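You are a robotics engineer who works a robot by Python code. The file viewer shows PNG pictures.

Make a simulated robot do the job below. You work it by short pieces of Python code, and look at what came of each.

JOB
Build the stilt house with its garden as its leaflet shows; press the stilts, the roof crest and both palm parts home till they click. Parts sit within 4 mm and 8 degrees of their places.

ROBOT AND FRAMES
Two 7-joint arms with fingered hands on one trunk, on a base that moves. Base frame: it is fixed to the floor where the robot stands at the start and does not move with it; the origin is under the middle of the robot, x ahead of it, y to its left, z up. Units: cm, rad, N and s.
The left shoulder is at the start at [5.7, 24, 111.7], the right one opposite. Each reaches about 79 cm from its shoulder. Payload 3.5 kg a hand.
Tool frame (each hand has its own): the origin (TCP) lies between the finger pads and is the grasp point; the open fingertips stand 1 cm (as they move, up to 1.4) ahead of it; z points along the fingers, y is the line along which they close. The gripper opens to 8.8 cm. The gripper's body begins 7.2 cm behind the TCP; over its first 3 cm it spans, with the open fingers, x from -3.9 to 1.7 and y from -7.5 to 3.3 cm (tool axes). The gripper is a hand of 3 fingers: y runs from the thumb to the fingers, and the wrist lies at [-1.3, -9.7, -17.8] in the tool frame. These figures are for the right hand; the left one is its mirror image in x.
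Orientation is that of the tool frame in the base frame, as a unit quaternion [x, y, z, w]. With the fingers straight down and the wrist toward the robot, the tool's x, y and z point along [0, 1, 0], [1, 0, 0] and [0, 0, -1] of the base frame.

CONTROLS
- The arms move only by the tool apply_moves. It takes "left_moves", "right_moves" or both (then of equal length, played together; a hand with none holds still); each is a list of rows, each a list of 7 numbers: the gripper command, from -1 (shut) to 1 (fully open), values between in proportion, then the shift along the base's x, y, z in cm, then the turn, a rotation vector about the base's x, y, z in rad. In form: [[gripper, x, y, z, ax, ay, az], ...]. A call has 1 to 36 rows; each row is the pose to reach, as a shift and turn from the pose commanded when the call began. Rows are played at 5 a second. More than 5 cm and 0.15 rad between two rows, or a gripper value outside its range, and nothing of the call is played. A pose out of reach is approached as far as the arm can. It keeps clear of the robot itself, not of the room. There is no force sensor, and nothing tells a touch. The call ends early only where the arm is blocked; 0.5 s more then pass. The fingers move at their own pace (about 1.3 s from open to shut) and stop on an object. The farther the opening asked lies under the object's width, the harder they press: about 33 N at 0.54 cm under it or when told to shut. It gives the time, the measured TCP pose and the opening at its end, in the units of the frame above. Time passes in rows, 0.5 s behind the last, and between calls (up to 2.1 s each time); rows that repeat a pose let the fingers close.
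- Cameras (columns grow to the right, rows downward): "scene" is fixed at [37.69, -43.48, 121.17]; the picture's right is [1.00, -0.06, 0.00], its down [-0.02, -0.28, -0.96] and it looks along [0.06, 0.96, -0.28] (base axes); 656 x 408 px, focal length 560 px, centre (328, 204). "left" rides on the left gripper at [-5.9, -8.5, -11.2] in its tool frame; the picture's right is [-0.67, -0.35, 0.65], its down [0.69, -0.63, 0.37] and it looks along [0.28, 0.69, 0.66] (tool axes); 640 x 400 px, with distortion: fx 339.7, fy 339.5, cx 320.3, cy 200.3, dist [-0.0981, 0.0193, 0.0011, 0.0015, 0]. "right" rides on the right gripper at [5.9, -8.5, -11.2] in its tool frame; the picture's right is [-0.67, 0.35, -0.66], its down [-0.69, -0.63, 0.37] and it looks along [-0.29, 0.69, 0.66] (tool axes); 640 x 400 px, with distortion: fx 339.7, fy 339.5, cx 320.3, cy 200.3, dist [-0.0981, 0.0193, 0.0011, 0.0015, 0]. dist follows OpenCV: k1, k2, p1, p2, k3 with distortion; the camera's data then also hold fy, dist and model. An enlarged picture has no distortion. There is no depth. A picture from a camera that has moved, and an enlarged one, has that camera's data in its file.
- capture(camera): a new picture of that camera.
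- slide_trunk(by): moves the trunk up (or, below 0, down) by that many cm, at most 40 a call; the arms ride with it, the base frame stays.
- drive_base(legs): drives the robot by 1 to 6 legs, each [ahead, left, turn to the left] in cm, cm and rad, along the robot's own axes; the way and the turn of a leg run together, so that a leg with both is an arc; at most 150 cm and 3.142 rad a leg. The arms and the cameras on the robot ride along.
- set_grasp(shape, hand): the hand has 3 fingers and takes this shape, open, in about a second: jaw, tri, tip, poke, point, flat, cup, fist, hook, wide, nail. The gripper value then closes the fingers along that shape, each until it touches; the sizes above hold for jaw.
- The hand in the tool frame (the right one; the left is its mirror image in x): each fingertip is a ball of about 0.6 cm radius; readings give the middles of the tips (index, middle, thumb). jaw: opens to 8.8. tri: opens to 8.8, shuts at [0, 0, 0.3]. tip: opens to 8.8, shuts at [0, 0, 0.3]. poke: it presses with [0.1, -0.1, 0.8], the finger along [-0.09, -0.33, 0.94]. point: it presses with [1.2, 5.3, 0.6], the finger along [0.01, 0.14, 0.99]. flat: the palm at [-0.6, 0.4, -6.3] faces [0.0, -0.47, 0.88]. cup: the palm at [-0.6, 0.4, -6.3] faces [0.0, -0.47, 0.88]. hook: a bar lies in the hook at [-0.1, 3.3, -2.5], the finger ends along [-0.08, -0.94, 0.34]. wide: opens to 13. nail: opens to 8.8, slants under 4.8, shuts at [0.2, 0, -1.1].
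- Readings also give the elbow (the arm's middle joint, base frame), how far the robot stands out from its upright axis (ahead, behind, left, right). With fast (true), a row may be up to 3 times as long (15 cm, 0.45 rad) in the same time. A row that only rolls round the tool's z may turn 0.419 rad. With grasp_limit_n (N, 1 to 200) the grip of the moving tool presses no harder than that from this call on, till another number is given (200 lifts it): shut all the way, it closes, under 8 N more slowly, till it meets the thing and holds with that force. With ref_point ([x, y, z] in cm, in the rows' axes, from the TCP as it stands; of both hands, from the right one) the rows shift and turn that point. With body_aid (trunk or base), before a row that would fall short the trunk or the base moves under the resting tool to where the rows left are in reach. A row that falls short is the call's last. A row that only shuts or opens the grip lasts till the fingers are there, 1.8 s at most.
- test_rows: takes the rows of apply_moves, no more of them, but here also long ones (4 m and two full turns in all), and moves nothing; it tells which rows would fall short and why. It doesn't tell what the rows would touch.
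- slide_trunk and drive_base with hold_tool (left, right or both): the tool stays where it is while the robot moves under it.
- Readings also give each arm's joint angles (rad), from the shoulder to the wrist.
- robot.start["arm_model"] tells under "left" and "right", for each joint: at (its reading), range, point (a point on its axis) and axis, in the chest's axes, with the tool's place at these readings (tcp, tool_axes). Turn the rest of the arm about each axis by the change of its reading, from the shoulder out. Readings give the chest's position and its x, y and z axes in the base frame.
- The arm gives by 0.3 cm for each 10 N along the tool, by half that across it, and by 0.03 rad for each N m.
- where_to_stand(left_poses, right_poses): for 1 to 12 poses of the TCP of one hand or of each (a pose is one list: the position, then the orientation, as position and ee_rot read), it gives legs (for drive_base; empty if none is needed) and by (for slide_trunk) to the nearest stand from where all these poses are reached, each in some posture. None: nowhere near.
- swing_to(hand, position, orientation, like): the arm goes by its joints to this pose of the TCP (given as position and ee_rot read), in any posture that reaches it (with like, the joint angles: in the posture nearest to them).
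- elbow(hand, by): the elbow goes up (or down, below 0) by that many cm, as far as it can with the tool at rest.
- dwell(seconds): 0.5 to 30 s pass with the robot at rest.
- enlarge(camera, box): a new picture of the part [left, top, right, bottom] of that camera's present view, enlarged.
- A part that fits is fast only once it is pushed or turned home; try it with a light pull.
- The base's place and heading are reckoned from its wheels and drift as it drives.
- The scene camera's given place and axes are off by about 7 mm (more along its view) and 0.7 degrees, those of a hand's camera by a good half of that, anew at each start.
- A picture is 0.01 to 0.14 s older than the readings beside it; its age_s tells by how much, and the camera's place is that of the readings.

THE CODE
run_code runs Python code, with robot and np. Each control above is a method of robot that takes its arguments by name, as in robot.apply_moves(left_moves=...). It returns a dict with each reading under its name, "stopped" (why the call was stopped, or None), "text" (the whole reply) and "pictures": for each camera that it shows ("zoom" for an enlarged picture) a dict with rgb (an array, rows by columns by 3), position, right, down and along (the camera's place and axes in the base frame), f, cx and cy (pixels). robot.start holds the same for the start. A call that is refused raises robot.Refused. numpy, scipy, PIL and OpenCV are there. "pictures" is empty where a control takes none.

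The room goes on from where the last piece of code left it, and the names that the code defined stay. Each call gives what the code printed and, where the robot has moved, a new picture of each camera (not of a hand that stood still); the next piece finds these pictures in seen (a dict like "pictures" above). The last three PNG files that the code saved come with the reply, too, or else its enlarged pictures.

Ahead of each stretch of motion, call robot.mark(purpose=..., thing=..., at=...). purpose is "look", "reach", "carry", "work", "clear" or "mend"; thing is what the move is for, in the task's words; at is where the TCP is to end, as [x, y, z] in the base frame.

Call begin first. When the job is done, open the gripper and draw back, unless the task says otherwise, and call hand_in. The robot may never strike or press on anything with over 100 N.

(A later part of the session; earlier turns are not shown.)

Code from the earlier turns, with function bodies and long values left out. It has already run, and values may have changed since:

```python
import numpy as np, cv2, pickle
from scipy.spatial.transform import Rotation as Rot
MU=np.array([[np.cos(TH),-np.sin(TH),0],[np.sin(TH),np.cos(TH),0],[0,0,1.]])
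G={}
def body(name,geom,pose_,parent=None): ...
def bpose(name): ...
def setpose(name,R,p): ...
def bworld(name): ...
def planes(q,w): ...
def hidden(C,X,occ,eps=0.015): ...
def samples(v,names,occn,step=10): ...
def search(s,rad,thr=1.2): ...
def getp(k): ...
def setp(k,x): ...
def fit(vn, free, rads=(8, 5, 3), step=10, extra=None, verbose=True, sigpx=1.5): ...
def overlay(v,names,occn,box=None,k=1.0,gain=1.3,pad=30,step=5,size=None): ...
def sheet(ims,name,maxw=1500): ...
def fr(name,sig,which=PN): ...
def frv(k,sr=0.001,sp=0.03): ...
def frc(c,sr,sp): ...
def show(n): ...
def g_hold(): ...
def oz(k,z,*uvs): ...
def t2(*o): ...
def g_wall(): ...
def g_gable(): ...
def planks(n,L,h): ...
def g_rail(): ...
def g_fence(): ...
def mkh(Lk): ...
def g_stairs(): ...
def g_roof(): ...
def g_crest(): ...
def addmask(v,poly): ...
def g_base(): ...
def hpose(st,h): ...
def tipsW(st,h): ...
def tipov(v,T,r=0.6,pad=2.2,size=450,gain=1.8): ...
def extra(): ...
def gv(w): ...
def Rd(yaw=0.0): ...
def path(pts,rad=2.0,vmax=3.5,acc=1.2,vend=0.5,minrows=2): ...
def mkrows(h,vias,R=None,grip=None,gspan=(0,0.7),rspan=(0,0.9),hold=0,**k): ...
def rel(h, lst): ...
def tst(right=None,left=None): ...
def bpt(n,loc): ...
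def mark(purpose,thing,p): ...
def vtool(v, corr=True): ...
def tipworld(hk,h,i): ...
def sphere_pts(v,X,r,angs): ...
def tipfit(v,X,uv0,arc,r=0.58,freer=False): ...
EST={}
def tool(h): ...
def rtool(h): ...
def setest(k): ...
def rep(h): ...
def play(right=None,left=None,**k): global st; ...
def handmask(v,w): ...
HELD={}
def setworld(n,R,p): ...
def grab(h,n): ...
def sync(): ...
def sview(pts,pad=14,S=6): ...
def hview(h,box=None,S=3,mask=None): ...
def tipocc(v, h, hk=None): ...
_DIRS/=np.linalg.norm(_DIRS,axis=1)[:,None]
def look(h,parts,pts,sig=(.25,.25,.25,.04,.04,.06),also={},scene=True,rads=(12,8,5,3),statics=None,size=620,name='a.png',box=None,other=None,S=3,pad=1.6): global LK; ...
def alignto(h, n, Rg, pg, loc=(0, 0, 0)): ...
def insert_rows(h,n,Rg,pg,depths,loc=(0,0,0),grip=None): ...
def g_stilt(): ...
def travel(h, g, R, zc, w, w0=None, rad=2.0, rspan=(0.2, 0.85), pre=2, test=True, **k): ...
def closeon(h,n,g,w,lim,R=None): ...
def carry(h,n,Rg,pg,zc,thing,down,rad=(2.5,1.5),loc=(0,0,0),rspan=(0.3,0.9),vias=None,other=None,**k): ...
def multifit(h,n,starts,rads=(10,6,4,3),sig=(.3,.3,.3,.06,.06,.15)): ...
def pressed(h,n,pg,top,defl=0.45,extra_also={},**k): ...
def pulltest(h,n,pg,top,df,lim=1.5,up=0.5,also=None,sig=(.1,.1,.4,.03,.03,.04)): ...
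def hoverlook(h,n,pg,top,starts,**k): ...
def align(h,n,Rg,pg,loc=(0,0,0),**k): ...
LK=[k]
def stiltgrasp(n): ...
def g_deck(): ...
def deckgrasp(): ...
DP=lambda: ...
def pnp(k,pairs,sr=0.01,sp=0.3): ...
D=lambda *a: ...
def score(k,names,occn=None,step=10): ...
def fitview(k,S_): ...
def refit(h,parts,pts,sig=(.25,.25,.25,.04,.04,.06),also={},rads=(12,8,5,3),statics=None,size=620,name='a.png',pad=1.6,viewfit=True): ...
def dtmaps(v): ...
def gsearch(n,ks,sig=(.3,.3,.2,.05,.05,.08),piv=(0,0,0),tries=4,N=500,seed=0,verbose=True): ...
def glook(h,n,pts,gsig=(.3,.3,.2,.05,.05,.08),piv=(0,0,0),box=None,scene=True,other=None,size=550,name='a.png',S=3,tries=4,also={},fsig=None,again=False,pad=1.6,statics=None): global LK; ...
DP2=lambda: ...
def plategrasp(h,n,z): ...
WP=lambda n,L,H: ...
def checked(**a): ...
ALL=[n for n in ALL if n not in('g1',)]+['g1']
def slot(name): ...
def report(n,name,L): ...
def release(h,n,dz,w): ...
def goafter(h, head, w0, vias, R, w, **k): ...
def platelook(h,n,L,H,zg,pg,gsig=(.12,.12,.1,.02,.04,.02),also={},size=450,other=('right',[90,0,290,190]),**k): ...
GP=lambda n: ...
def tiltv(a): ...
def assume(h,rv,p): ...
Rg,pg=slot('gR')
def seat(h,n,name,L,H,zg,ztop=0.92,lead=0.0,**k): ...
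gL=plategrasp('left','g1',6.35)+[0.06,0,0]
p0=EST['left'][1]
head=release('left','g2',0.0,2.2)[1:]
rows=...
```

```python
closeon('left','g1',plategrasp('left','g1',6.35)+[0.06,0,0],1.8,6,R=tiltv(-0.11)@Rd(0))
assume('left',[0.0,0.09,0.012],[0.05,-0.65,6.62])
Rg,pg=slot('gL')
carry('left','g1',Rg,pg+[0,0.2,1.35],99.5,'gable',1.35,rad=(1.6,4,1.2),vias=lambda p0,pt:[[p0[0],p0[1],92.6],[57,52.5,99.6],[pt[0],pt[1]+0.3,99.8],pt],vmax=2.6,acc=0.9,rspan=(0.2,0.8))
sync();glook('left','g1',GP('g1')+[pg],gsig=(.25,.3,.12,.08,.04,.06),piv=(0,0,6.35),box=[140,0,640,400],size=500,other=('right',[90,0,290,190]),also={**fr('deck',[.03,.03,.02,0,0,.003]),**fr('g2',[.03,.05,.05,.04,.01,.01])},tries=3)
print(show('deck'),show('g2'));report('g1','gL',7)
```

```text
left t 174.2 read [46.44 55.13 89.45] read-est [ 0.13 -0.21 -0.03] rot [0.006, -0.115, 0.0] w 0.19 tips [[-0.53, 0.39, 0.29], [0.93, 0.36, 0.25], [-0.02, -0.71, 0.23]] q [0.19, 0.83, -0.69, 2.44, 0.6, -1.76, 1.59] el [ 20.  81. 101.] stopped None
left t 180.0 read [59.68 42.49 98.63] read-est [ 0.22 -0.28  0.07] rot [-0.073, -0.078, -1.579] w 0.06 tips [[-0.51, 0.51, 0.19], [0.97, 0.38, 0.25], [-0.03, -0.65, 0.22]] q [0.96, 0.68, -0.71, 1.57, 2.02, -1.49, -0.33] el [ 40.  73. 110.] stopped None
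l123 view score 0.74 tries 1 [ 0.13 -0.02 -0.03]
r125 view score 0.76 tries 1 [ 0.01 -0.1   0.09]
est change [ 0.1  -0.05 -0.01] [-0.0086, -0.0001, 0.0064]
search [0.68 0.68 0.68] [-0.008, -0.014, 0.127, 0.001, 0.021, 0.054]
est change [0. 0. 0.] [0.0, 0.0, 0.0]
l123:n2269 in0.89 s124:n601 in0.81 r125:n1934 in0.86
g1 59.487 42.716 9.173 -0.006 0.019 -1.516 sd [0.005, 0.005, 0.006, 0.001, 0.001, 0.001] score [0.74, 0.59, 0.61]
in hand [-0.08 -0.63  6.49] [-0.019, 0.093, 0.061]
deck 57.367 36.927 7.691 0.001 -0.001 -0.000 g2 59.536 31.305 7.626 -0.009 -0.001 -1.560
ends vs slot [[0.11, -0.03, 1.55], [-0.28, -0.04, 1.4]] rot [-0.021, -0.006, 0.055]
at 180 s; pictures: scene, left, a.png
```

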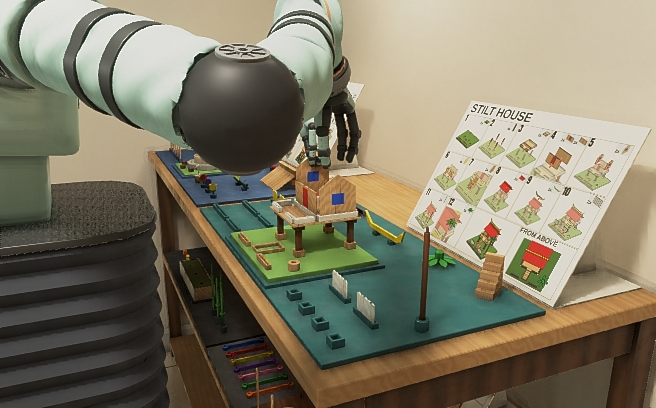

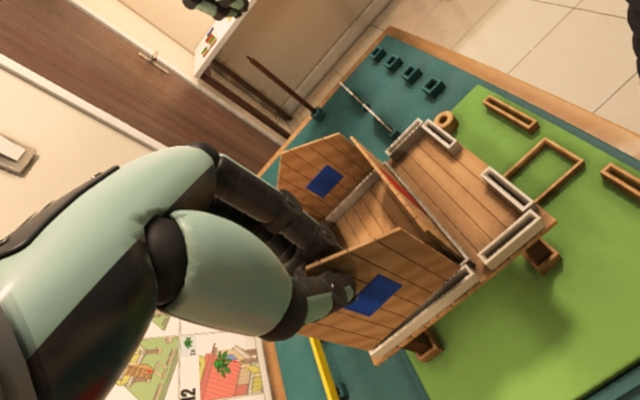

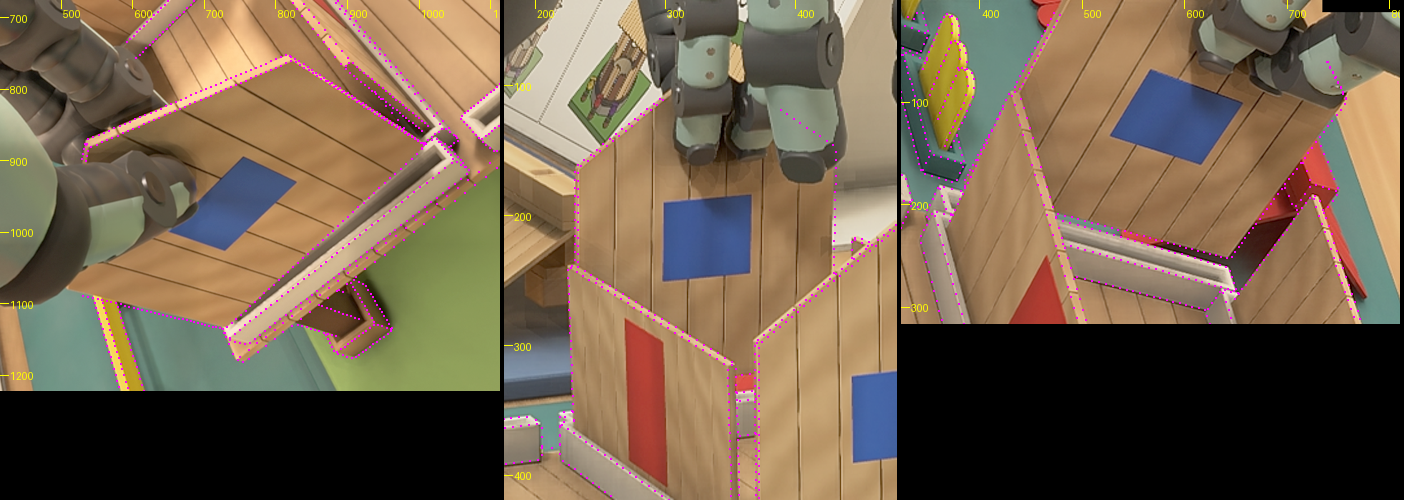

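```python
seat('left','g1','gL',7,8,6.35)
```

```text
ends vs slot [[0.11, -0.03, 1.55], [-0.28, -0.04, 1.4]] rot [-0.021, -0.006, 0.055]
left t 180.9 read [59.57 42.54 98.12] read-est [ 0.1  -0.05 -0.09] rot [-0.055, -0.082, -1.636] w 0.06 tips [[-0.51, 0.51, 0.19], [0.97, 0.38, 0.25], [-0.03, -0.65, 0.22]] q [0.97, 0.66, -0.72, 1.56, 2.04, -1.52, -0.38] el [ 40.  73. 110.] stopped None
l126 view score 0.74 tries 1 [ 0.18 -0.07 -0.08]
r128 view score 0.75 tries 1 [ 0.01 -0.11  0.09]
est change [-0.04  0.02 -0.06] [0.0056, 0.0028, -0.0006]
search [0.68 0.68] [0.003, -0.007, -0.006, 0.001, -0.0, 0.0]
est change [0. 0. 0.] [0.0, 0.0, 0.0]
l126:n2238 in0.88 s127:n605 in0.85 r128:n1917 in0.85
g1 59.474 42.686 8.774 0.007 -0.000 -1.570 sd [0.005, 0.005, 0.006, 0.001, 0.001, 0.001] score [0.75, 0.66, 0.62]
in hand [-0.08 -0.63  6.5 ] [-0.017, 0.093, 0.062]
ends vs slot [[-0.05, -0.05, 1.08], [-0.06, -0.05, 1.07]] rot [-0.001, 0.006, 0.001]
left t 181.7 read [59.47 42.44 97.91] read-est [ 0.   -0.16  0.07] rot [-0.061, -0.094, -1.634] w 0.06 tips [[-0.51, 0.51, 0.19], [0.97, 0.38, 0.25], [-0.03, -0.65, 0.22]] q [0.96, 0.66, -0.71, 1.55, 2.04, -1.51, -0.4] el [ 40.  72. 110.] stopped None
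l129 view score 0.74 tries 1 [ 0.27 -0.13 -0.08]
r131 view score 0.75 tries 1 [ 0.01 -0.11  0.09]
est change [-0.02 -0.01 -0.02] [-0.0048, -0.0018, 0.0002]
search [0.7 0.7] [-0.001, 0.007, 0.004, 0.005, -0.001, 0.003]
est change [0. 0. 0.] [0.0, 0.0, 0.0]
l129:n2211 in0.88 s130:n582 in0.84 r131:n1892 in0.85
g1 59.523 42.640 8.425 0.002 -0.003 -1.564 sd [0.006, 0.01, 0.007, 0.002, 0.001, 0.001] score [0.68, 0.58, 0.8]
in hand [-0.08 -0.68  6.5 ] [-0.017, 0.1, 0.069]
ends vs slot [[0.02, -0.0, 0.72], [-0.03, -0.0, 0.73]] rot [0.002, 0.001, 0.007]
left t 182.9 read [59.56 42.33 97.01] read-est [ 0.09 -0.26 -0.08] rot [-0.062, -0.092, -1.644] w 0.06 tips [[-0.51, 0.51, 0.19], [0.97, 0.38, 0.25], [-0.03, -0.65, 0.22]] q [0.95, 0.65, -0.72, 1.53, 2.03, -1.51, -0.43] el [ 40.  73. 109.] stopped None
l132 view score 0.73 tries 1 [ 0.24  0.01 -0.09]
r134 view score 0.75 tries 1 [ 0.   -0.11  0.08]
est change [ 0.09 -0.01 -0.03] [0.0017, -0.0004, -0.0019]
search [0.71 0.71] [-0.021, -0.01, -0.012, 0.001, 0.011, -0.002]
est change [0. 0. 0.] [0.0, 0.0, 0.0]
l132:n2244 in0.87 s133:n623 in0.85 r134:n1907 in0.86
g1 59.540 42.597 7.647 -0.001 0.004 -1.576 sd [0.008, 0.013, 0.005, 0.002, 0.002, 0.001] score [0.64, 0.7, 0.72]
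in hand [-0.16 -0.64  6.52] [-0.023, 0.096, 0.067]
ends vs slot [[0.02, 0.01, -0.03], [0.04, 0.01, -0.07]] rot [-0.006, -0.002, -0.004]
at 183 s; pictures: scene, left, b.png
```

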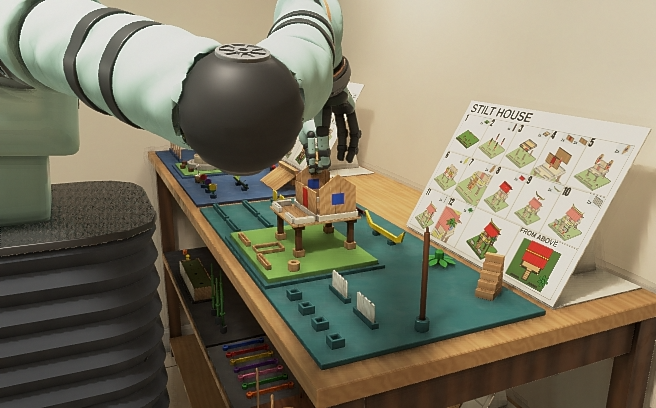

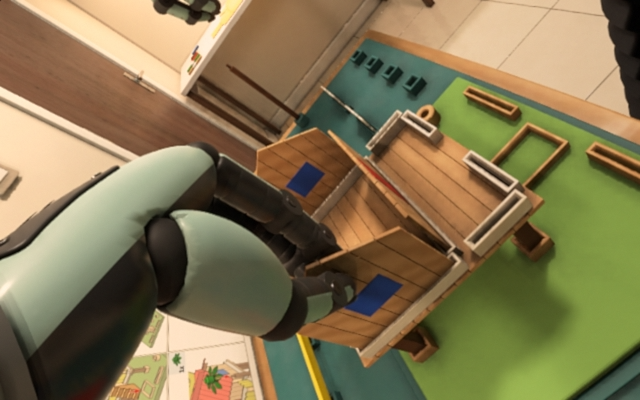

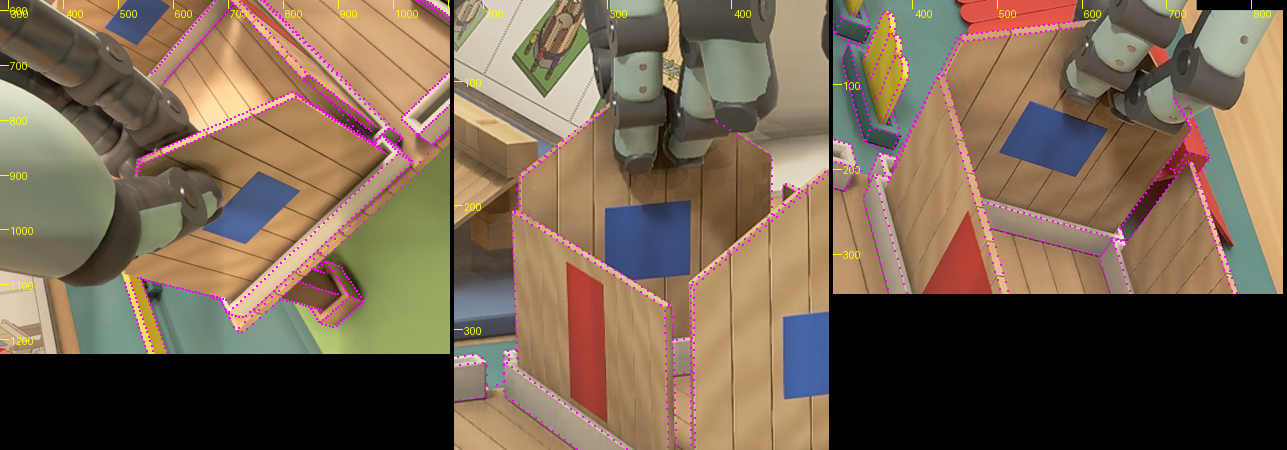

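```python
def railgrasp(n,sh=-0.35): return bpt(n,[0,sh,2.15])+[0,0,0.3]
RP=lambda n:[bpt(n,[0,s*1.5,z]) for s in(-1,1) for z in(0,3.2)]
gL=railgrasp('ra4');p0=EST['left'][1]
head=release('left','g1',0.0,2.2)[1:]
rows=goafter('left',head,2.2,[[p0[0],p0[1],101.0],[gL[0],gL[1],99.0],gL],tiltv(-0.05)@Rd(0),2.2,rad=[1.6,5],rspan=(0.22,0.85));print(len(rows))
mark('reach','railing',gL);play(**checked(left=rows))
look('left',['ra4'],RP('ra4'),sig=(.05,.1,0,0,.03,.01),size=450,box=[140,0,640,400])
print(railgrasp('ra4')-EST['left'][1])
```

```text
28
left t 189.9 read [60.81 53.94 85.41] read-est [ 0.05 -0.13  0.11] rot [-0.0, -0.049, 0.001] w 2.24 tips [[-0.48, 1.73, 0.31], [0.85, 1.64, 0.29], [-0.03, -1.7, 0.22]] q [0.52, 0.67, -0.71, 1.84, 0.7, -1.48, 1.36] el [ 30.  76. 102.] stopped None
l135 view score 0.65 tries 8 [ 0.08  0.   -0.07]
est change [-0.03 -0.07  0.1 ] [0.0001, 0.0027, 0.0034]
l135:n663 in0.78 s136:n1050 in0.84
ra4 60.775 54.434 0.000 0.000 -0.017 -0.003 sd [0.022, 0.008, 0.0, 0.0, 0.007, 0.005] score [0.75, 0.0]
[ 0.03  0.08 -0.11]
at 190 s; pictures: scene, left, a.png
```

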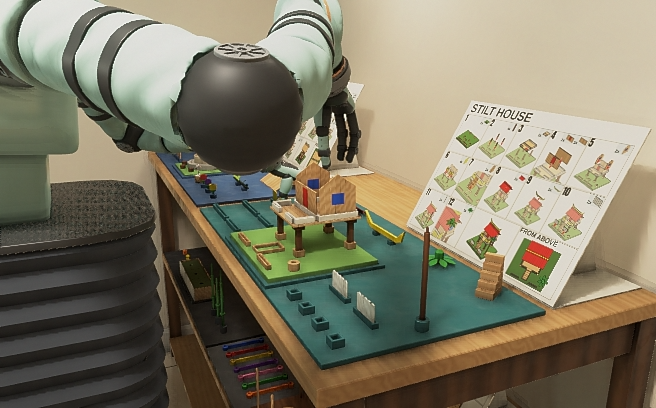

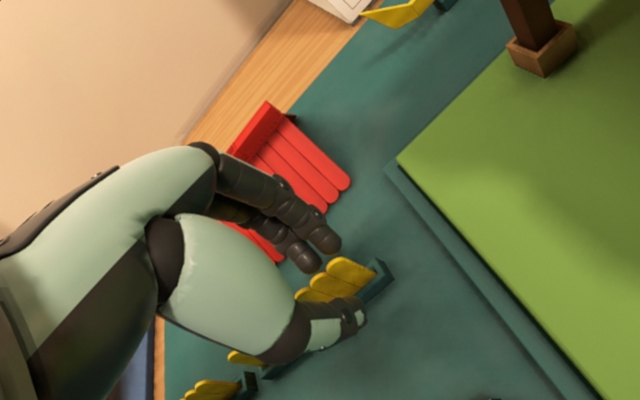

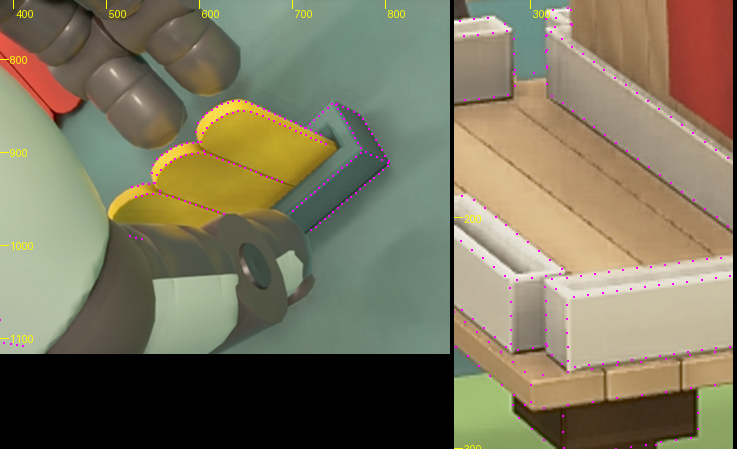

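```python
closeon('left','ra4',railgrasp('ra4')+[0.08,0,0],1.7,6)
assume('left',[0.0,0.07,0.02],[0.35,-0.25,2.43])
Rg,pg=slot('sR')
carry('left','ra4',Rg,pg+[-0.15,0,1.45],96,'railing',1.45,rad=(2.5,4,3,1.0),vias=lambda p0,pt:[[p0[0],p0[1],90],[52,50,96.3],[51.8,35,96.3],[pt[0],pt[1],95.8],pt],vmax=2.6,acc=0.9,rspan=(0.08,0.72))
sync();glook('left','ra4',RP('ra4')+[pg,pg+[2,0,5]],gsig=(.2,.25,.12,.1,.06,.1),piv=(0,0,2.15),box=[140,0,640,400],size=550,other=('right',[70,0,270,190]),also={**fr('deck',[.03,.03,.02,0,0,.003]),**fr('g1',[.03,.05,.05,.04,.01,.01])},tries=4)
print(show('deck'),show('g1'));report('ra4','sR',3)
```

```text
left t 192.1 read [60.79 54.11 85.15] read-est [-0.04  0.04 -0.16] rot [-0.0, -0.049, 0.001] w 0.01 tips [[-0.44, 0.19, 0.3], [0.89, 0.29, 0.31], [-0.01, -0.76, 0.23]] q [0.52, 0.67, -0.71, 1.84, 0.69, -1.48, 1.35] el [ 30.  76. 102.] stopped None
left t 197.8 read [52.86 31.17 94.36] read-est [ 0.15  0.03 -0.07] rot [-0.055, -0.054, -1.59] w 0.01 tips [[-0.35, 0.28, 0.41], [0.96, 0.36, 0.27], [0.02, -0.69, 0.23]] q [0.98, 0.47, -0.92, 1.68, 1.69, -1.32, -0.09] el [ 41.  67. 107.] stopped None
l137 view score 0.68 tries 8 [ 0.11 -0.08 -0.08]
r139 view score 0.55 tries 8 [-0.16  0.06  0.11]
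est change [-0.08  0.1  -0.08] [0.0021, 0.0007, 0.0009]
search [0.69 0.69 0.69 0.68] [0.033, 0.025, 0.111, -0.002, -0.009, -0.058]
est change [0. 0. 0.] [0.0, 0.0, 0.0]
l137:n1582 in0.85 s138:n1093 in0.83 r139:n1717 in0.65
ra4 53.041 31.353 9.161 0.003 -0.015 -1.635 sd [0.006, 0.005, 0.007, 0.003, 0.003, 0.005] score [0.68, 0.72, 0.7]
in hand [ 0.41 -0.27  2.33] [0.013, 0.071, -0.045]
deck 57.368 36.930 7.689 0.001 -0.001 0.000 g1 59.532 42.601 7.644 0.002 0.002 -1.572
ends vs slot [[-0.23, -0.17, 1.46], [-0.03, -0.18, 1.5]] rot [0.014, 0.003, -0.064]
at 198 s; pictures: scene, left, a.png
```

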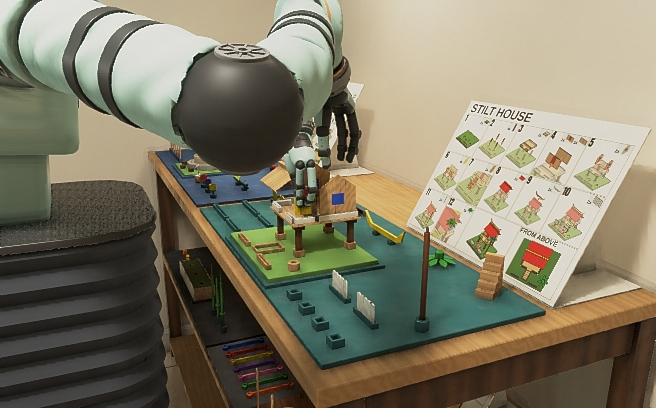

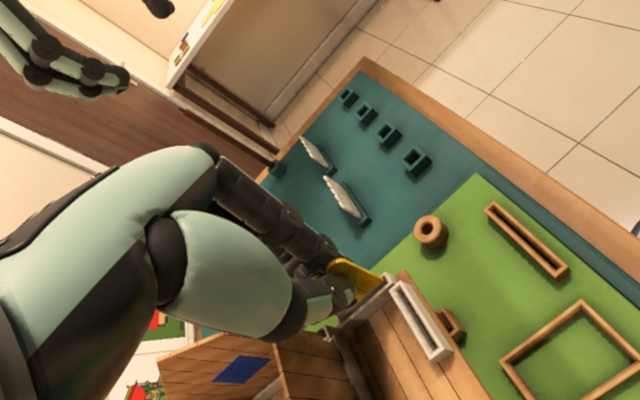

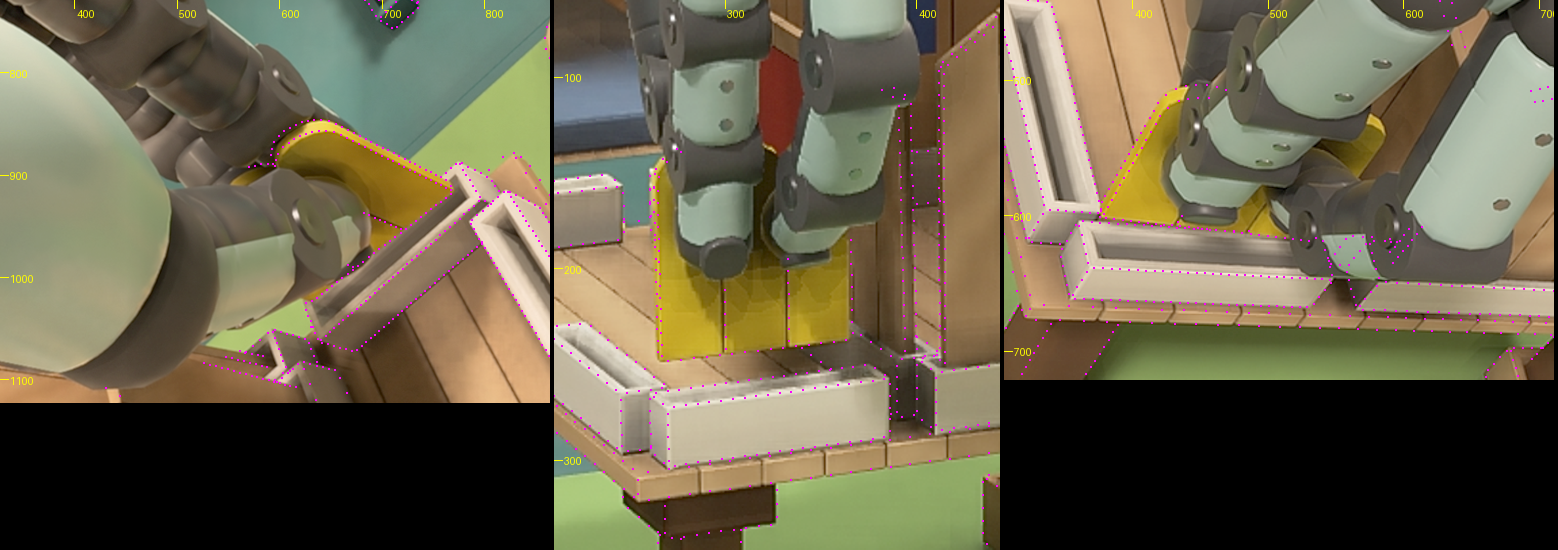

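```python
_tipocc=tipocc
def tipocc(v,h,hk=None):
    _tipocc(v,h)
    if v.cam!=h:
        Rt,pt=EST[h];sx=1 if h=='left' else -1
        for c,r in(((0,-2.2,-4.5),1.2),((0,-2.6,-6.5),1.7),((-0.8*sx,2.4,-5),1.1),((1.2*sx,2.4,-5),1.1),((0.2*sx,1.2,-7.5),2.3),((0.3*sx,-1.5,-9.5),3),((0.6*sx,-5,-13),4)):
            X=MU@(pt+Rt@np.array(c,float));v.occ.append((_DIRS,_DIRS@X+r))
seat('left','ra4','sR',3,3.2,2.15,other=('right',[70,0,270,190]))
```

```text
ends vs slot [[-0.23, -0.17, 1.46], [-0.03, -0.18, 1.5]] rot [0.014, 0.003, -0.064]
left t 198.6 read [53.04 30.97 94.11] read-est [ 0.19 -0.12  0.09] rot [-0.065, -0.045, -1.531] w 0.01 tips [[-0.35, 0.28, 0.41], [0.96, 0.36, 0.27], [0.02, -0.69, 0.23]] q [0.96, 0.47, -0.92, 1.68, 1.65, -1.3, -0.03] el [ 41.  67. 107.] stopped None
l140 view score 0.67 tries 8 [ 0.19 -0.09 -0.06]
r142 view score 0.73 tries 1 [-0.18  0.06  0.12]
est change [ 0.03 -0.05  0.01] [-0.0021, 0.001, -0.004]
search [0.73 0.73] [-0.004, 0.034, -0.007, -0.012, -0.005, 0.017]
est change [0. 0. 0.] [0.0, 0.0, 0.0]
l140:n1565 in0.84 s141:n1095 in0.82 r142:n1214 in0.85
ra4 53.245 31.183 8.829 -0.014 -0.005 -1.555 sd [0.006, 0.006, 0.007, 0.003, 0.003, 0.005] score [0.76, 0.76, 0.78]
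in hand [ 0.41 -0.28  2.33] [0.018, 0.058, -0.025]
ends vs slot [[0.06, 0.03, 1.14], [0.01, 0.03, 1.15]] rot [0.004, -0.015, 0.016]
left t 199.6 read [52.99 30.9  93.7 ] read-est [ 0.14 -0.15  0.06] rot [-0.058, -0.032, -1.548] w 0.01 tips [[-0.35, 0.28, 0.41], [0.96, 0.36, 0.27], [0.02, -0.69, 0.23]] q [0.97, 0.46, -0.93, 1.66, 1.66, -1.31, -0.05] el [ 41.  67. 107.] stopped None
l143 view score 0.67 tries 8 [ 0.19 -0.07 -0.12]
r145 view score 0.73 tries 1 [-0.17  0.07  0.12]
est change [-0.01 -0.03  0.02] [-0.0032, 0.0022, -0.002]
search [0.7 0.7] [0.006, 0.005, -0.001, 0.006, -0.002, 0.001]
est change [0. 0. 0.] [0.0, 0.0, 0.0]
l143:n1543 in0.83 s144:n1069 in0.83 r145:n1154 in0.84
ra4 53.216 31.208 8.423 0.007 -0.000 -1.570 sd [0.007, 0.014, 0.012, 0.004, 0.004, 0.008] score [0.86, 0.59, 0.79]
in hand [ 0.43 -0.31  2.36] [0.02, 0.068, -0.022]
ends vs slot [[0.02, -0.0, 0.74], [0.01, -0.0, 0.74]] rot [-0.001, 0.006, 0.001]
left t 200.7 read [53.01 30.96 92.98] read-est [ 0.17 -0.1   0.06] rot [-0.058, -0.04, -1.548] w 0.01 tips [[-0.35, 0.28, 0.41], [0.96, 0.36, 0.27], [0.02, -0.69, 0.23]] q [0.96, 0.46, -0.93, 1.66, 1.65, -1.3, -0.07] el [ 40.  67. 107.] stopped None
l146 view score 0.66 tries 8 [ 0.27 -0.06 -0.12]
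r148 view score 0.7 tries 1 [-0.2   0.07  0.11]
est change [0.07 0.05 0.02] [0.0039, -0.0077, 0.0009]
search [0.69 0.69] [0.003, -0.015, 0.017, -0.014, 0.011, 0.007]
est change [0. 0. 0.] [0.0, 0.0, 0.0]
l146:n1465 in0.84 s147:n1059 in0.82 r148:n1097 in0.84
ra4 53.288 31.254 7.708 -0.014 0.007 -1.550 sd [0.013, 0.025, 0.014, 0.007, 0.006, 0.013] score [0.9, 0.52, 0.81]
in hand [ 0.4  -0.27  2.35] [0.006, 0.051, -0.003]
ends vs slot [[0.01, 0.05, 0.05], [-0.05, 0.05, 0.02]] rot [-0.009, -0.014, 0.02]
at 201 s; pictures: scene, left, b.png
```

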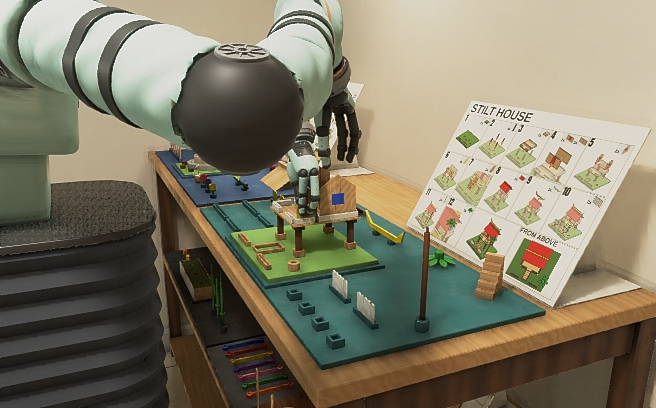

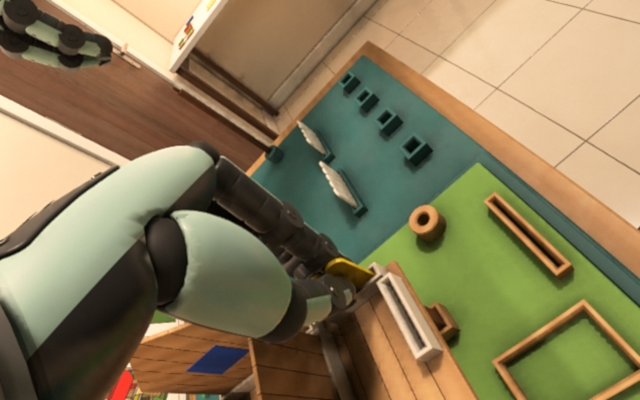

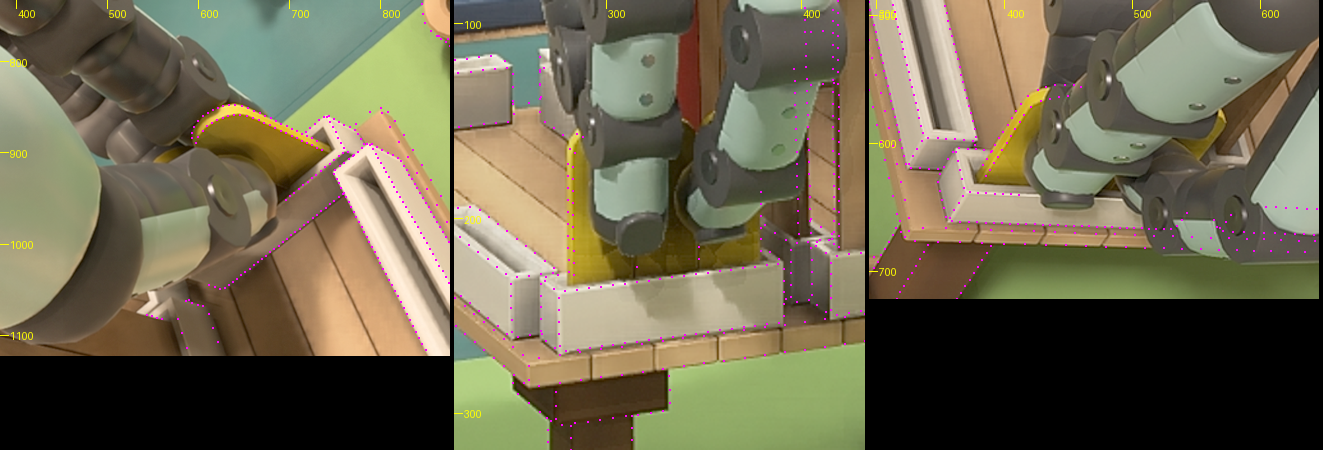

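```python
def nextrail(prev,n,sh,dz,vias,rad,rspan,w0=1.8):
    gL=railgrasp(n,sh)+[0.08,0,0];p0=EST['left'][1]
    head=release('left',prev,dz,w0)
    if dz<=0: head=head[1:]
    rows=goafter('left',head,w0,vias(p0,gL)+[gL],tiltv(-0.05)@Rd(0),2.0,rad=rad,rspan=rspan,acc=1.0);print(len(rows))
    mark('reach','railing',gL);play(**checked(left=rows))
    look('left',[n],RP(n),sig=(.05,.1,0,0,.03,.01),size=400,box=[140,0,640,400],scene=False)
    print(railgrasp(n,sh)+[0.08,0,0]-EST['left'][1])
nextrail('ra4','ra3',-0.35,0.05,lambda p0,g:[[p0[0]-0.2,p0[1],96.2],[52,49,96.2],[g[0],g[1],92]],[1.3,4,4],(0.3,0.95))
```

```text
27
left t 207.4 read [60.9  58.97 85.32] read-est [ 0.05 -0.1   0.02] rot [-0.004, -0.051, -0.002] w 2.0 tips [[-0.42, 1.7, 0.24], [0.91, 1.61, 0.32], [0.0, -1.68, 0.35]] q [0.46, 0.77, -0.63, 1.85, 0.73, -1.36, 1.24] el [ 28.  79. 102.] stopped None
l149 view score 0.71 tries 1 [ 0.1  -0.   -0.14]
est change [-0.01  0.    0.02] [-0.0038, -0.0002, 0.0009]
l149:n686 in0.86
ra3 60.823 59.432 0.000 0.000 -0.034 -0.004 sd [0.022, 0.008, 0.0, 0.0, 0.007, 0.005] score [0.7]
[ 0.01 -0.   -0.02]
at 207 s; pictures: scene, left, a.png
```

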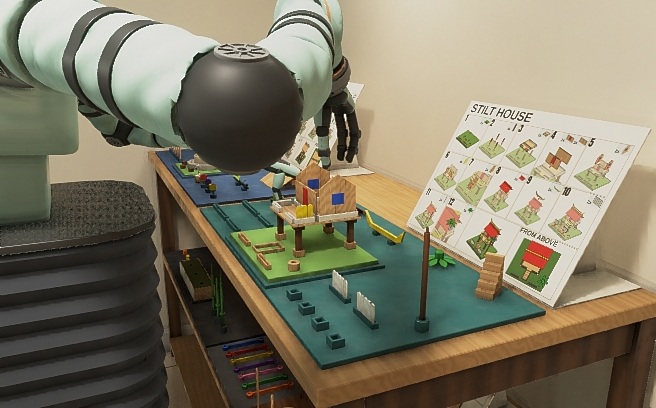

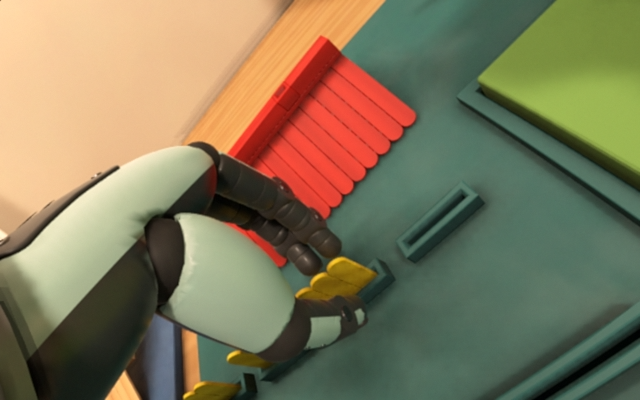

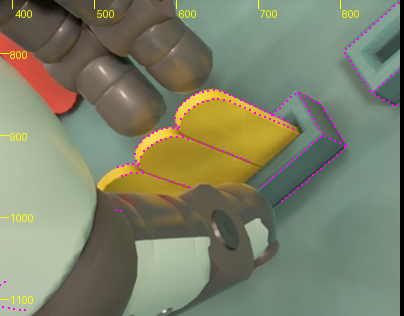

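```python
closeon('left','ra3',railgrasp('ra3')+[0.08,0,0],1.6,6)
assume('left',[0.01,0.07,-0.01],[0.38,-0.26,2.38])
Rg,pg=slot('sL')
carry('left','ra3',Rg,pg+[-0.1,0,1.4],96,'railing',1.4,rad=(2.5,4,1.0),vias=lambda p0,pt:[[p0[0],p0[1],90],[52.2,50,96.0],[pt[0]-0.1,pt[1],95.8],pt],vmax=2.6,acc=0.9,rspan=(0.08,0.8))
sync();glook('left','ra3',RP('ra3')+[pg,pg+[2,0,5]],gsig=(.2,.25,.12,.1,.06,.1),piv=(0,0,2.15),box=[140,0,640,400],size=500,other=('right',[70,0,270,190]),also={**fr('deck',[.03,.03,.02,0,0,.003]),**fr('ra4',[.03,.05,.08,.04,.02,.02])},tries=4)
print(show('deck'));report('ra4','sR',3);report('ra3','sL',3)
```

```text
left t 209.3 read [60.82 59.04 85.25] read-est [-0.02 -0.03 -0.05] rot [-0.004, -0.051, -0.002] w 0.02 tips [[-0.56, 0.43, 0.38], [0.95, 0.47, 0.37], [-0.04, -0.61, 0.22]] q [0.46, 0.77, -0.63, 1.84, 0.73, -1.36, 1.24] el [ 28.  79. 102.] stopped None
left t 214.3 read [52.9  42.4  94.27] read-est [ 0.12 -0.13 -0.07] rot [-0.064, -0.055, -1.558] w 0.01 tips [[-0.52, 0.4, 0.42], [0.89, 0.51, 0.41], [-0.02, -0.66, 0.27]] q [0.84, 0.78, -0.82, 1.84, 1.86, -1.31, -0.24] el [ 36.  76. 108.] stopped None
l150 view score 0.64 tries 8 [ 0.14  0.02 -0.08]
r152 view score 0.69 tries 1 [-0.   -0.01  0.15]
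est change [ 0.05  0.06 -0.08] [-0.0068, -0.0002, 0.0051]
search [0.72 0.73 0.73 0.73] [-0.02, -0.063, 0.072, 0.013, 0.035, -0.006]
est change [0. 0. 0.] [0.0, 0.0, 0.0]
l150:n2057 in0.84 s151:n908 in0.82 r152:n1886 in0.83
ra3 53.083 42.627 9.082 0.012 0.030 -1.567 sd [0.005, 0.006, 0.007, 0.003, 0.003, 0.005] score [0.69, 0.69, 0.82]
in hand [ 0.3  -0.22  2.32] [-0.024, 0.087, -0.011]
deck 57.365 36.908 7.698 0.001 -0.001 -0.001
ends vs slot [[-0.04, 0.06, -0.11], [-0.05, 0.06, -0.07]] rot [0.01, 0.014, 0.003]
ends vs slot [[-0.01, -0.13, 1.43], [-0.02, -0.13, 1.34]] rot [-0.031, 0.011, 0.004]
at 214 s; pictures: scene, left, a.png
```

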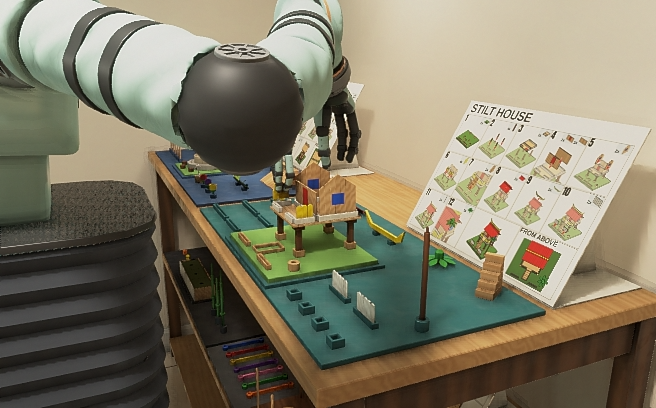

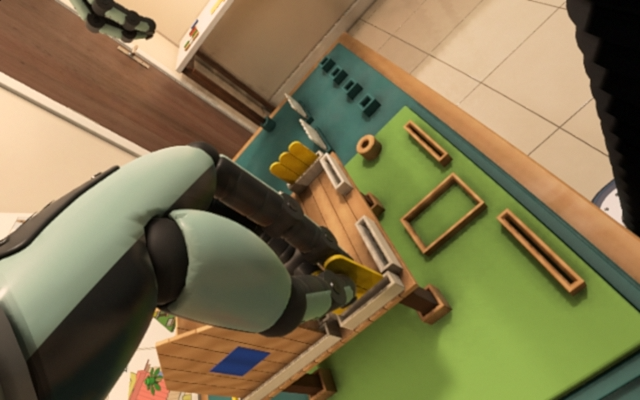

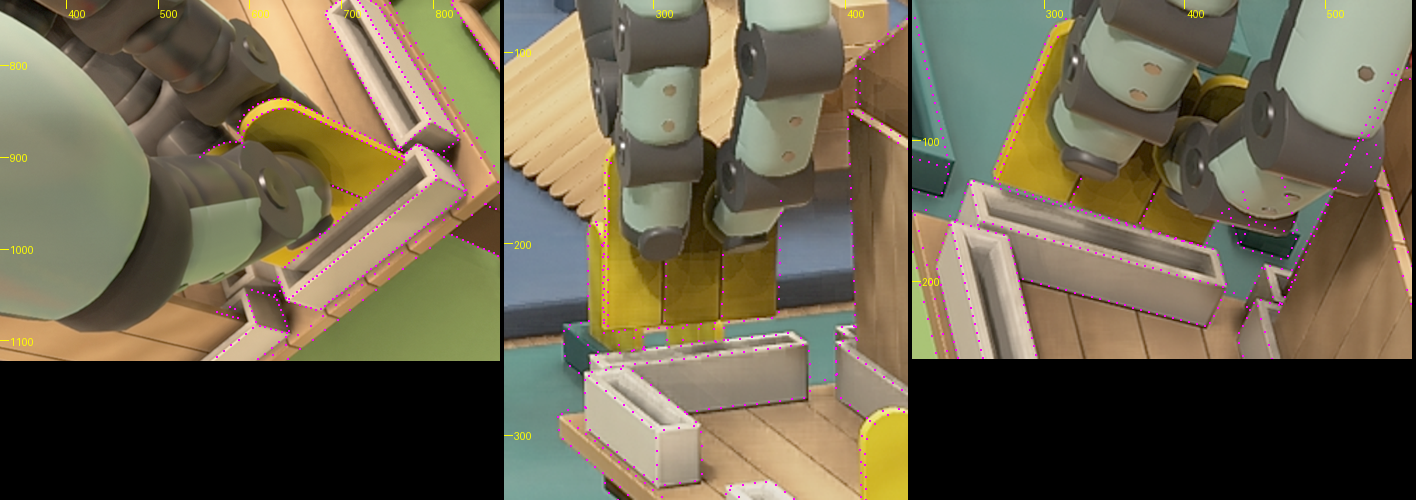

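```python
seat('left','ra3','sL',3,3.2,2.15,other=('right',[70,0,270,190]),size=400)
```

```text
ends vs slot [[-0.01, -0.13, 1.43], [-0.02, -0.13, 1.34]] rot [-0.031, 0.011, 0.004]
left t 215.3 read [52.93 42.37 93.72] read-est [ 0.06 -0.22  0.09] rot [-0.045, -0.083, -1.568] w 0.01 tips [[-0.52, 0.4, 0.42], [0.91, 0.33, 0.22], [-0.02, -0.66, 0.27]] q [0.81, 0.77, -0.82, 1.85, 1.82, -1.29, -0.27] el [ 36.  76. 108.] stopped None
l153 view score 0.69 tries 1 [ 0.21 -0.1  -0.14]
r155 view score 0.71 tries 1 [-0.01 -0.01  0.1 ]
est change [-0.05  0.02  0.02] [0.0066, -0.0002, -0.0045]
search [0.7  0.69] [-0.003, -0.013, -0.021, -0.001, -0.015, 0.004]
est change [0. 0. 0.] [0.0, 0.0, 0.0]
l153:n2062 in0.85 s154:n917 in0.79 r155:n1832 in0.83
ra3 53.191 42.622 8.437 0.005 -0.013 -1.568 sd [0.006, 0.013, 0.016, 0.006, 0.004, 0.008] score [0.69, 0.71, 0.79]
in hand [ 0.32 -0.2   2.36] [-0.013, 0.085, -0.003]
ends vs slot [[-0.01, -0.02, 0.72], [-0.02, -0.02, 0.75]] rot [0.011, 0.004, 0.003]
left t 216.5 read [52.98 42.45 92.95] read-est [ 0.11 -0.15  0.03] rot [-0.056, -0.079, -1.566] w 0.01 tips [[-0.52, 0.4, 0.42], [0.91, 0.33, 0.22], [-0.02, -0.66, 0.27]] q [0.8, 0.76, -0.82, 1.83, 1.83, -1.29, -0.29] el [ 36.  76. 107.] stopped None
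l156 view score 0.69 tries 1 [ 0.05 -0.1  -0.11]
r158 view score 0.7 tries 1 [-0.01  0.01  0.1 ]
est change [0.01 0.01 0.01] [-0.0, 0.0014, 0.0033]
search [0.69 0.68] [-0.004, 0.021, -0.007, -0.0, 0.006, 0.004]
est change [0. 0. 0.] [0.0, 0.0, 0.0]
l156:n1959 in0.86 s157:n927 in0.80 r158:n1792 in0.83
ra3 53.244 42.659 7.724 -0.006 -0.008 -1.552 sd [0.013, 0.026, 0.017, 0.009, 0.006, 0.01] score [0.83, 0.62, 0.82]
in hand [ 0.33 -0.23  2.33] [-0.004, 0.078, 0.013]
ends vs slot [[-0.01, 0.03, 0.02], [-0.07, 0.03, 0.04]] rot [0.007, -0.007, 0.02]
at 216 s; pictures: scene, left, b.png
```

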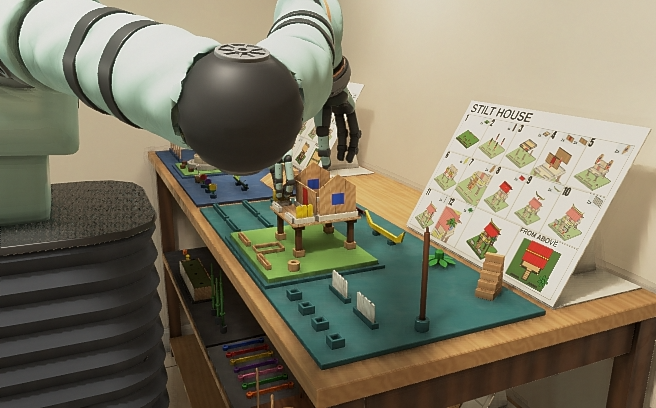

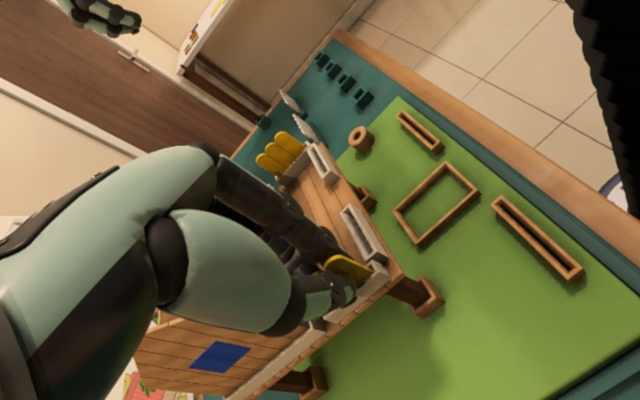

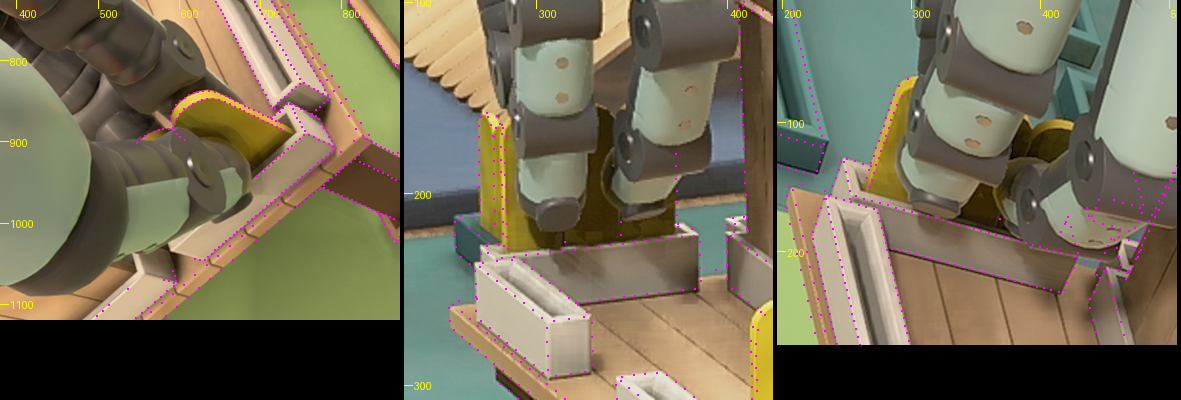

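```python
nextrail('ra3','ra2',-0.1,0.06,lambda p0,g:[[p0[0]-0.2,p0[1],96.0],[53,51,95.5],[g[0],g[1],91]],[1.3,4,3.5],(0.22,0.95))
```

```text
25
left t 222.7 read [60.86 64.3  85.25] read-est [ 0.04 -0.02 -0.05] rot [-0.002, -0.053, -0.01] w 1.9 tips [[-0.56, 1.55, 0.32], [0.96, 1.59, 0.39], [0.04, -1.71, 0.29]] q [0.4, 0.88, -0.56, 1.82, 0.79, -1.23, 1.11] el [ 26.  81. 104.] stopped None
l159 view score 0.76 tries 1 [ 0.    0.05 -0.2 ]
est change [-0.01 -0.04  0.02] [0.0008, -0.0024, -0.0071]
l159:n774 in0.88
ra2 60.711 64.431 0.000 0.000 0.004 -0.002 sd [0.02, 0.007, 0.0, 0.0, 0.006, 0.004] score [0.83]
[ 0.    0.03 -0.03]
at 223 s; pictures: scene, left, a.png
```

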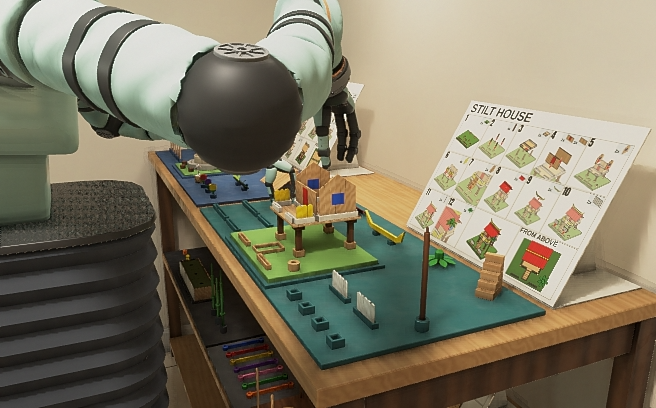

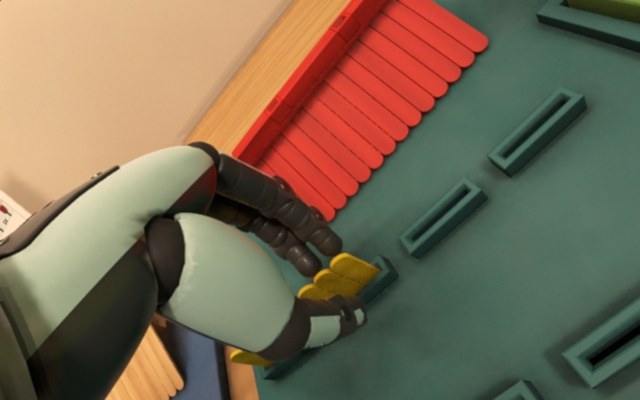

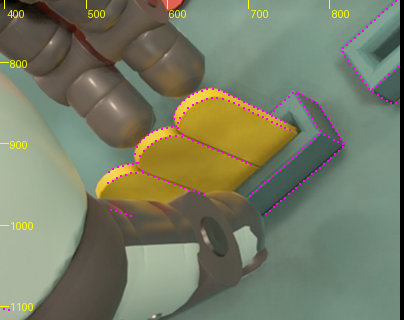

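```python
closeon('left','ra2',railgrasp('ra2',-0.1)+[0.08,0,0],1.6,6)
assume('left',[0.0,0.07,-0.01],[0.1,-0.25,2.36])
Rg,pg=slot('fR')
carry('left','ra2',Rg,pg+[0,0.15,1.4],96,'railing',1.4,rad=(2.5,5,1.6),vias=lambda p0,pt:[[p0[0],p0[1],90],[50.6,52,97.6],[pt[0]-0.4,pt[1]+0.3,97.4],pt],vmax=2.8,acc=0.9)
sync();glook('left','ra2',RP('ra2')+[pg,pg+[4,0,5]],gsig=(.25,.25,.12,.06,.1,.1),piv=(0,0,2.15),box=[140,0,640,400],size=500,other=('right',[70,0,270,190]),also={**fr('deck',[.03,.03,.02,0,0,.003]),**fr('ra3',[.03,.05,.08,.04,.02,.02])},tries=4)
print(show('deck'));report('ra3','sL',3);report('ra2','fR',3)
```

```text
left t 224.6 read [60.87 64.2  85.22] read-est [ 0.06 -0.12 -0.08] rot [-0.002, -0.053, -0.01] w 0.01 tips [[-0.54, 0.54, 0.33], [0.94, 0.54, 0.45], [-0.04, -0.53, 0.22]] q [0.4, 0.88, -0.56, 1.82, 0.79, -1.23, 1.11] el [ 26.  81. 104.] stopped None
left t 229.6 read [51.64 33.37 94.26] read-est [ 0.14 -0.19 -0.06] rot [0.0, -0.07, 0.01] w 0.01 tips [[-0.52, 0.56, 0.25], [0.89, 0.39, 0.32], [0.01, -0.61, 0.16]] q [0.83, 0.24, -1.02, 1.99, 1.0, -2.38, 2.17] el [ 37.  61. 102.] stopped None
l160 view score 0.59 tries 8 [ 0.07  0.07 -0.15]
r162 view score 0.71 tries 1 [-0.07 -0.01  0.01]
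est change [-0.03 -0.13 -0.04] [0.0008, 0.0022, 0.0039]
search [0.72 0.72 0.72 0.72] [0.163, 0.024, 0.02, 0.023, 0.044, 0.118]
est change [0. 0. 0.] [0.0, 0.0, 0.0]
l160:n2012 in0.77 s161:n1050 in0.79 r162:n1342 in0.86
ra2 51.432 33.608 9.068 0.024 0.046 0.123 sd [0.006, 0.007, 0.009, 0.003, 0.002, 0.003] score [0.8, 0.73, 0.74]
in hand [ 0.17 -0.19  2.34] [0.03, 0.113, 0.109]
deck 57.374 36.924 7.687 0.001 -0.001 -0.000
ends vs slot [[-0.03, 0.01, -0.09], [-0.04, 0.01, -0.09]] rot [0.0, -0.017, 0.005]
ends vs slot [[0.2, 0.1, 1.35], [-0.17, 0.07, 1.43]] rot [0.026, 0.046, 0.124]
at 230 s; pictures: scene, left, a.png
```

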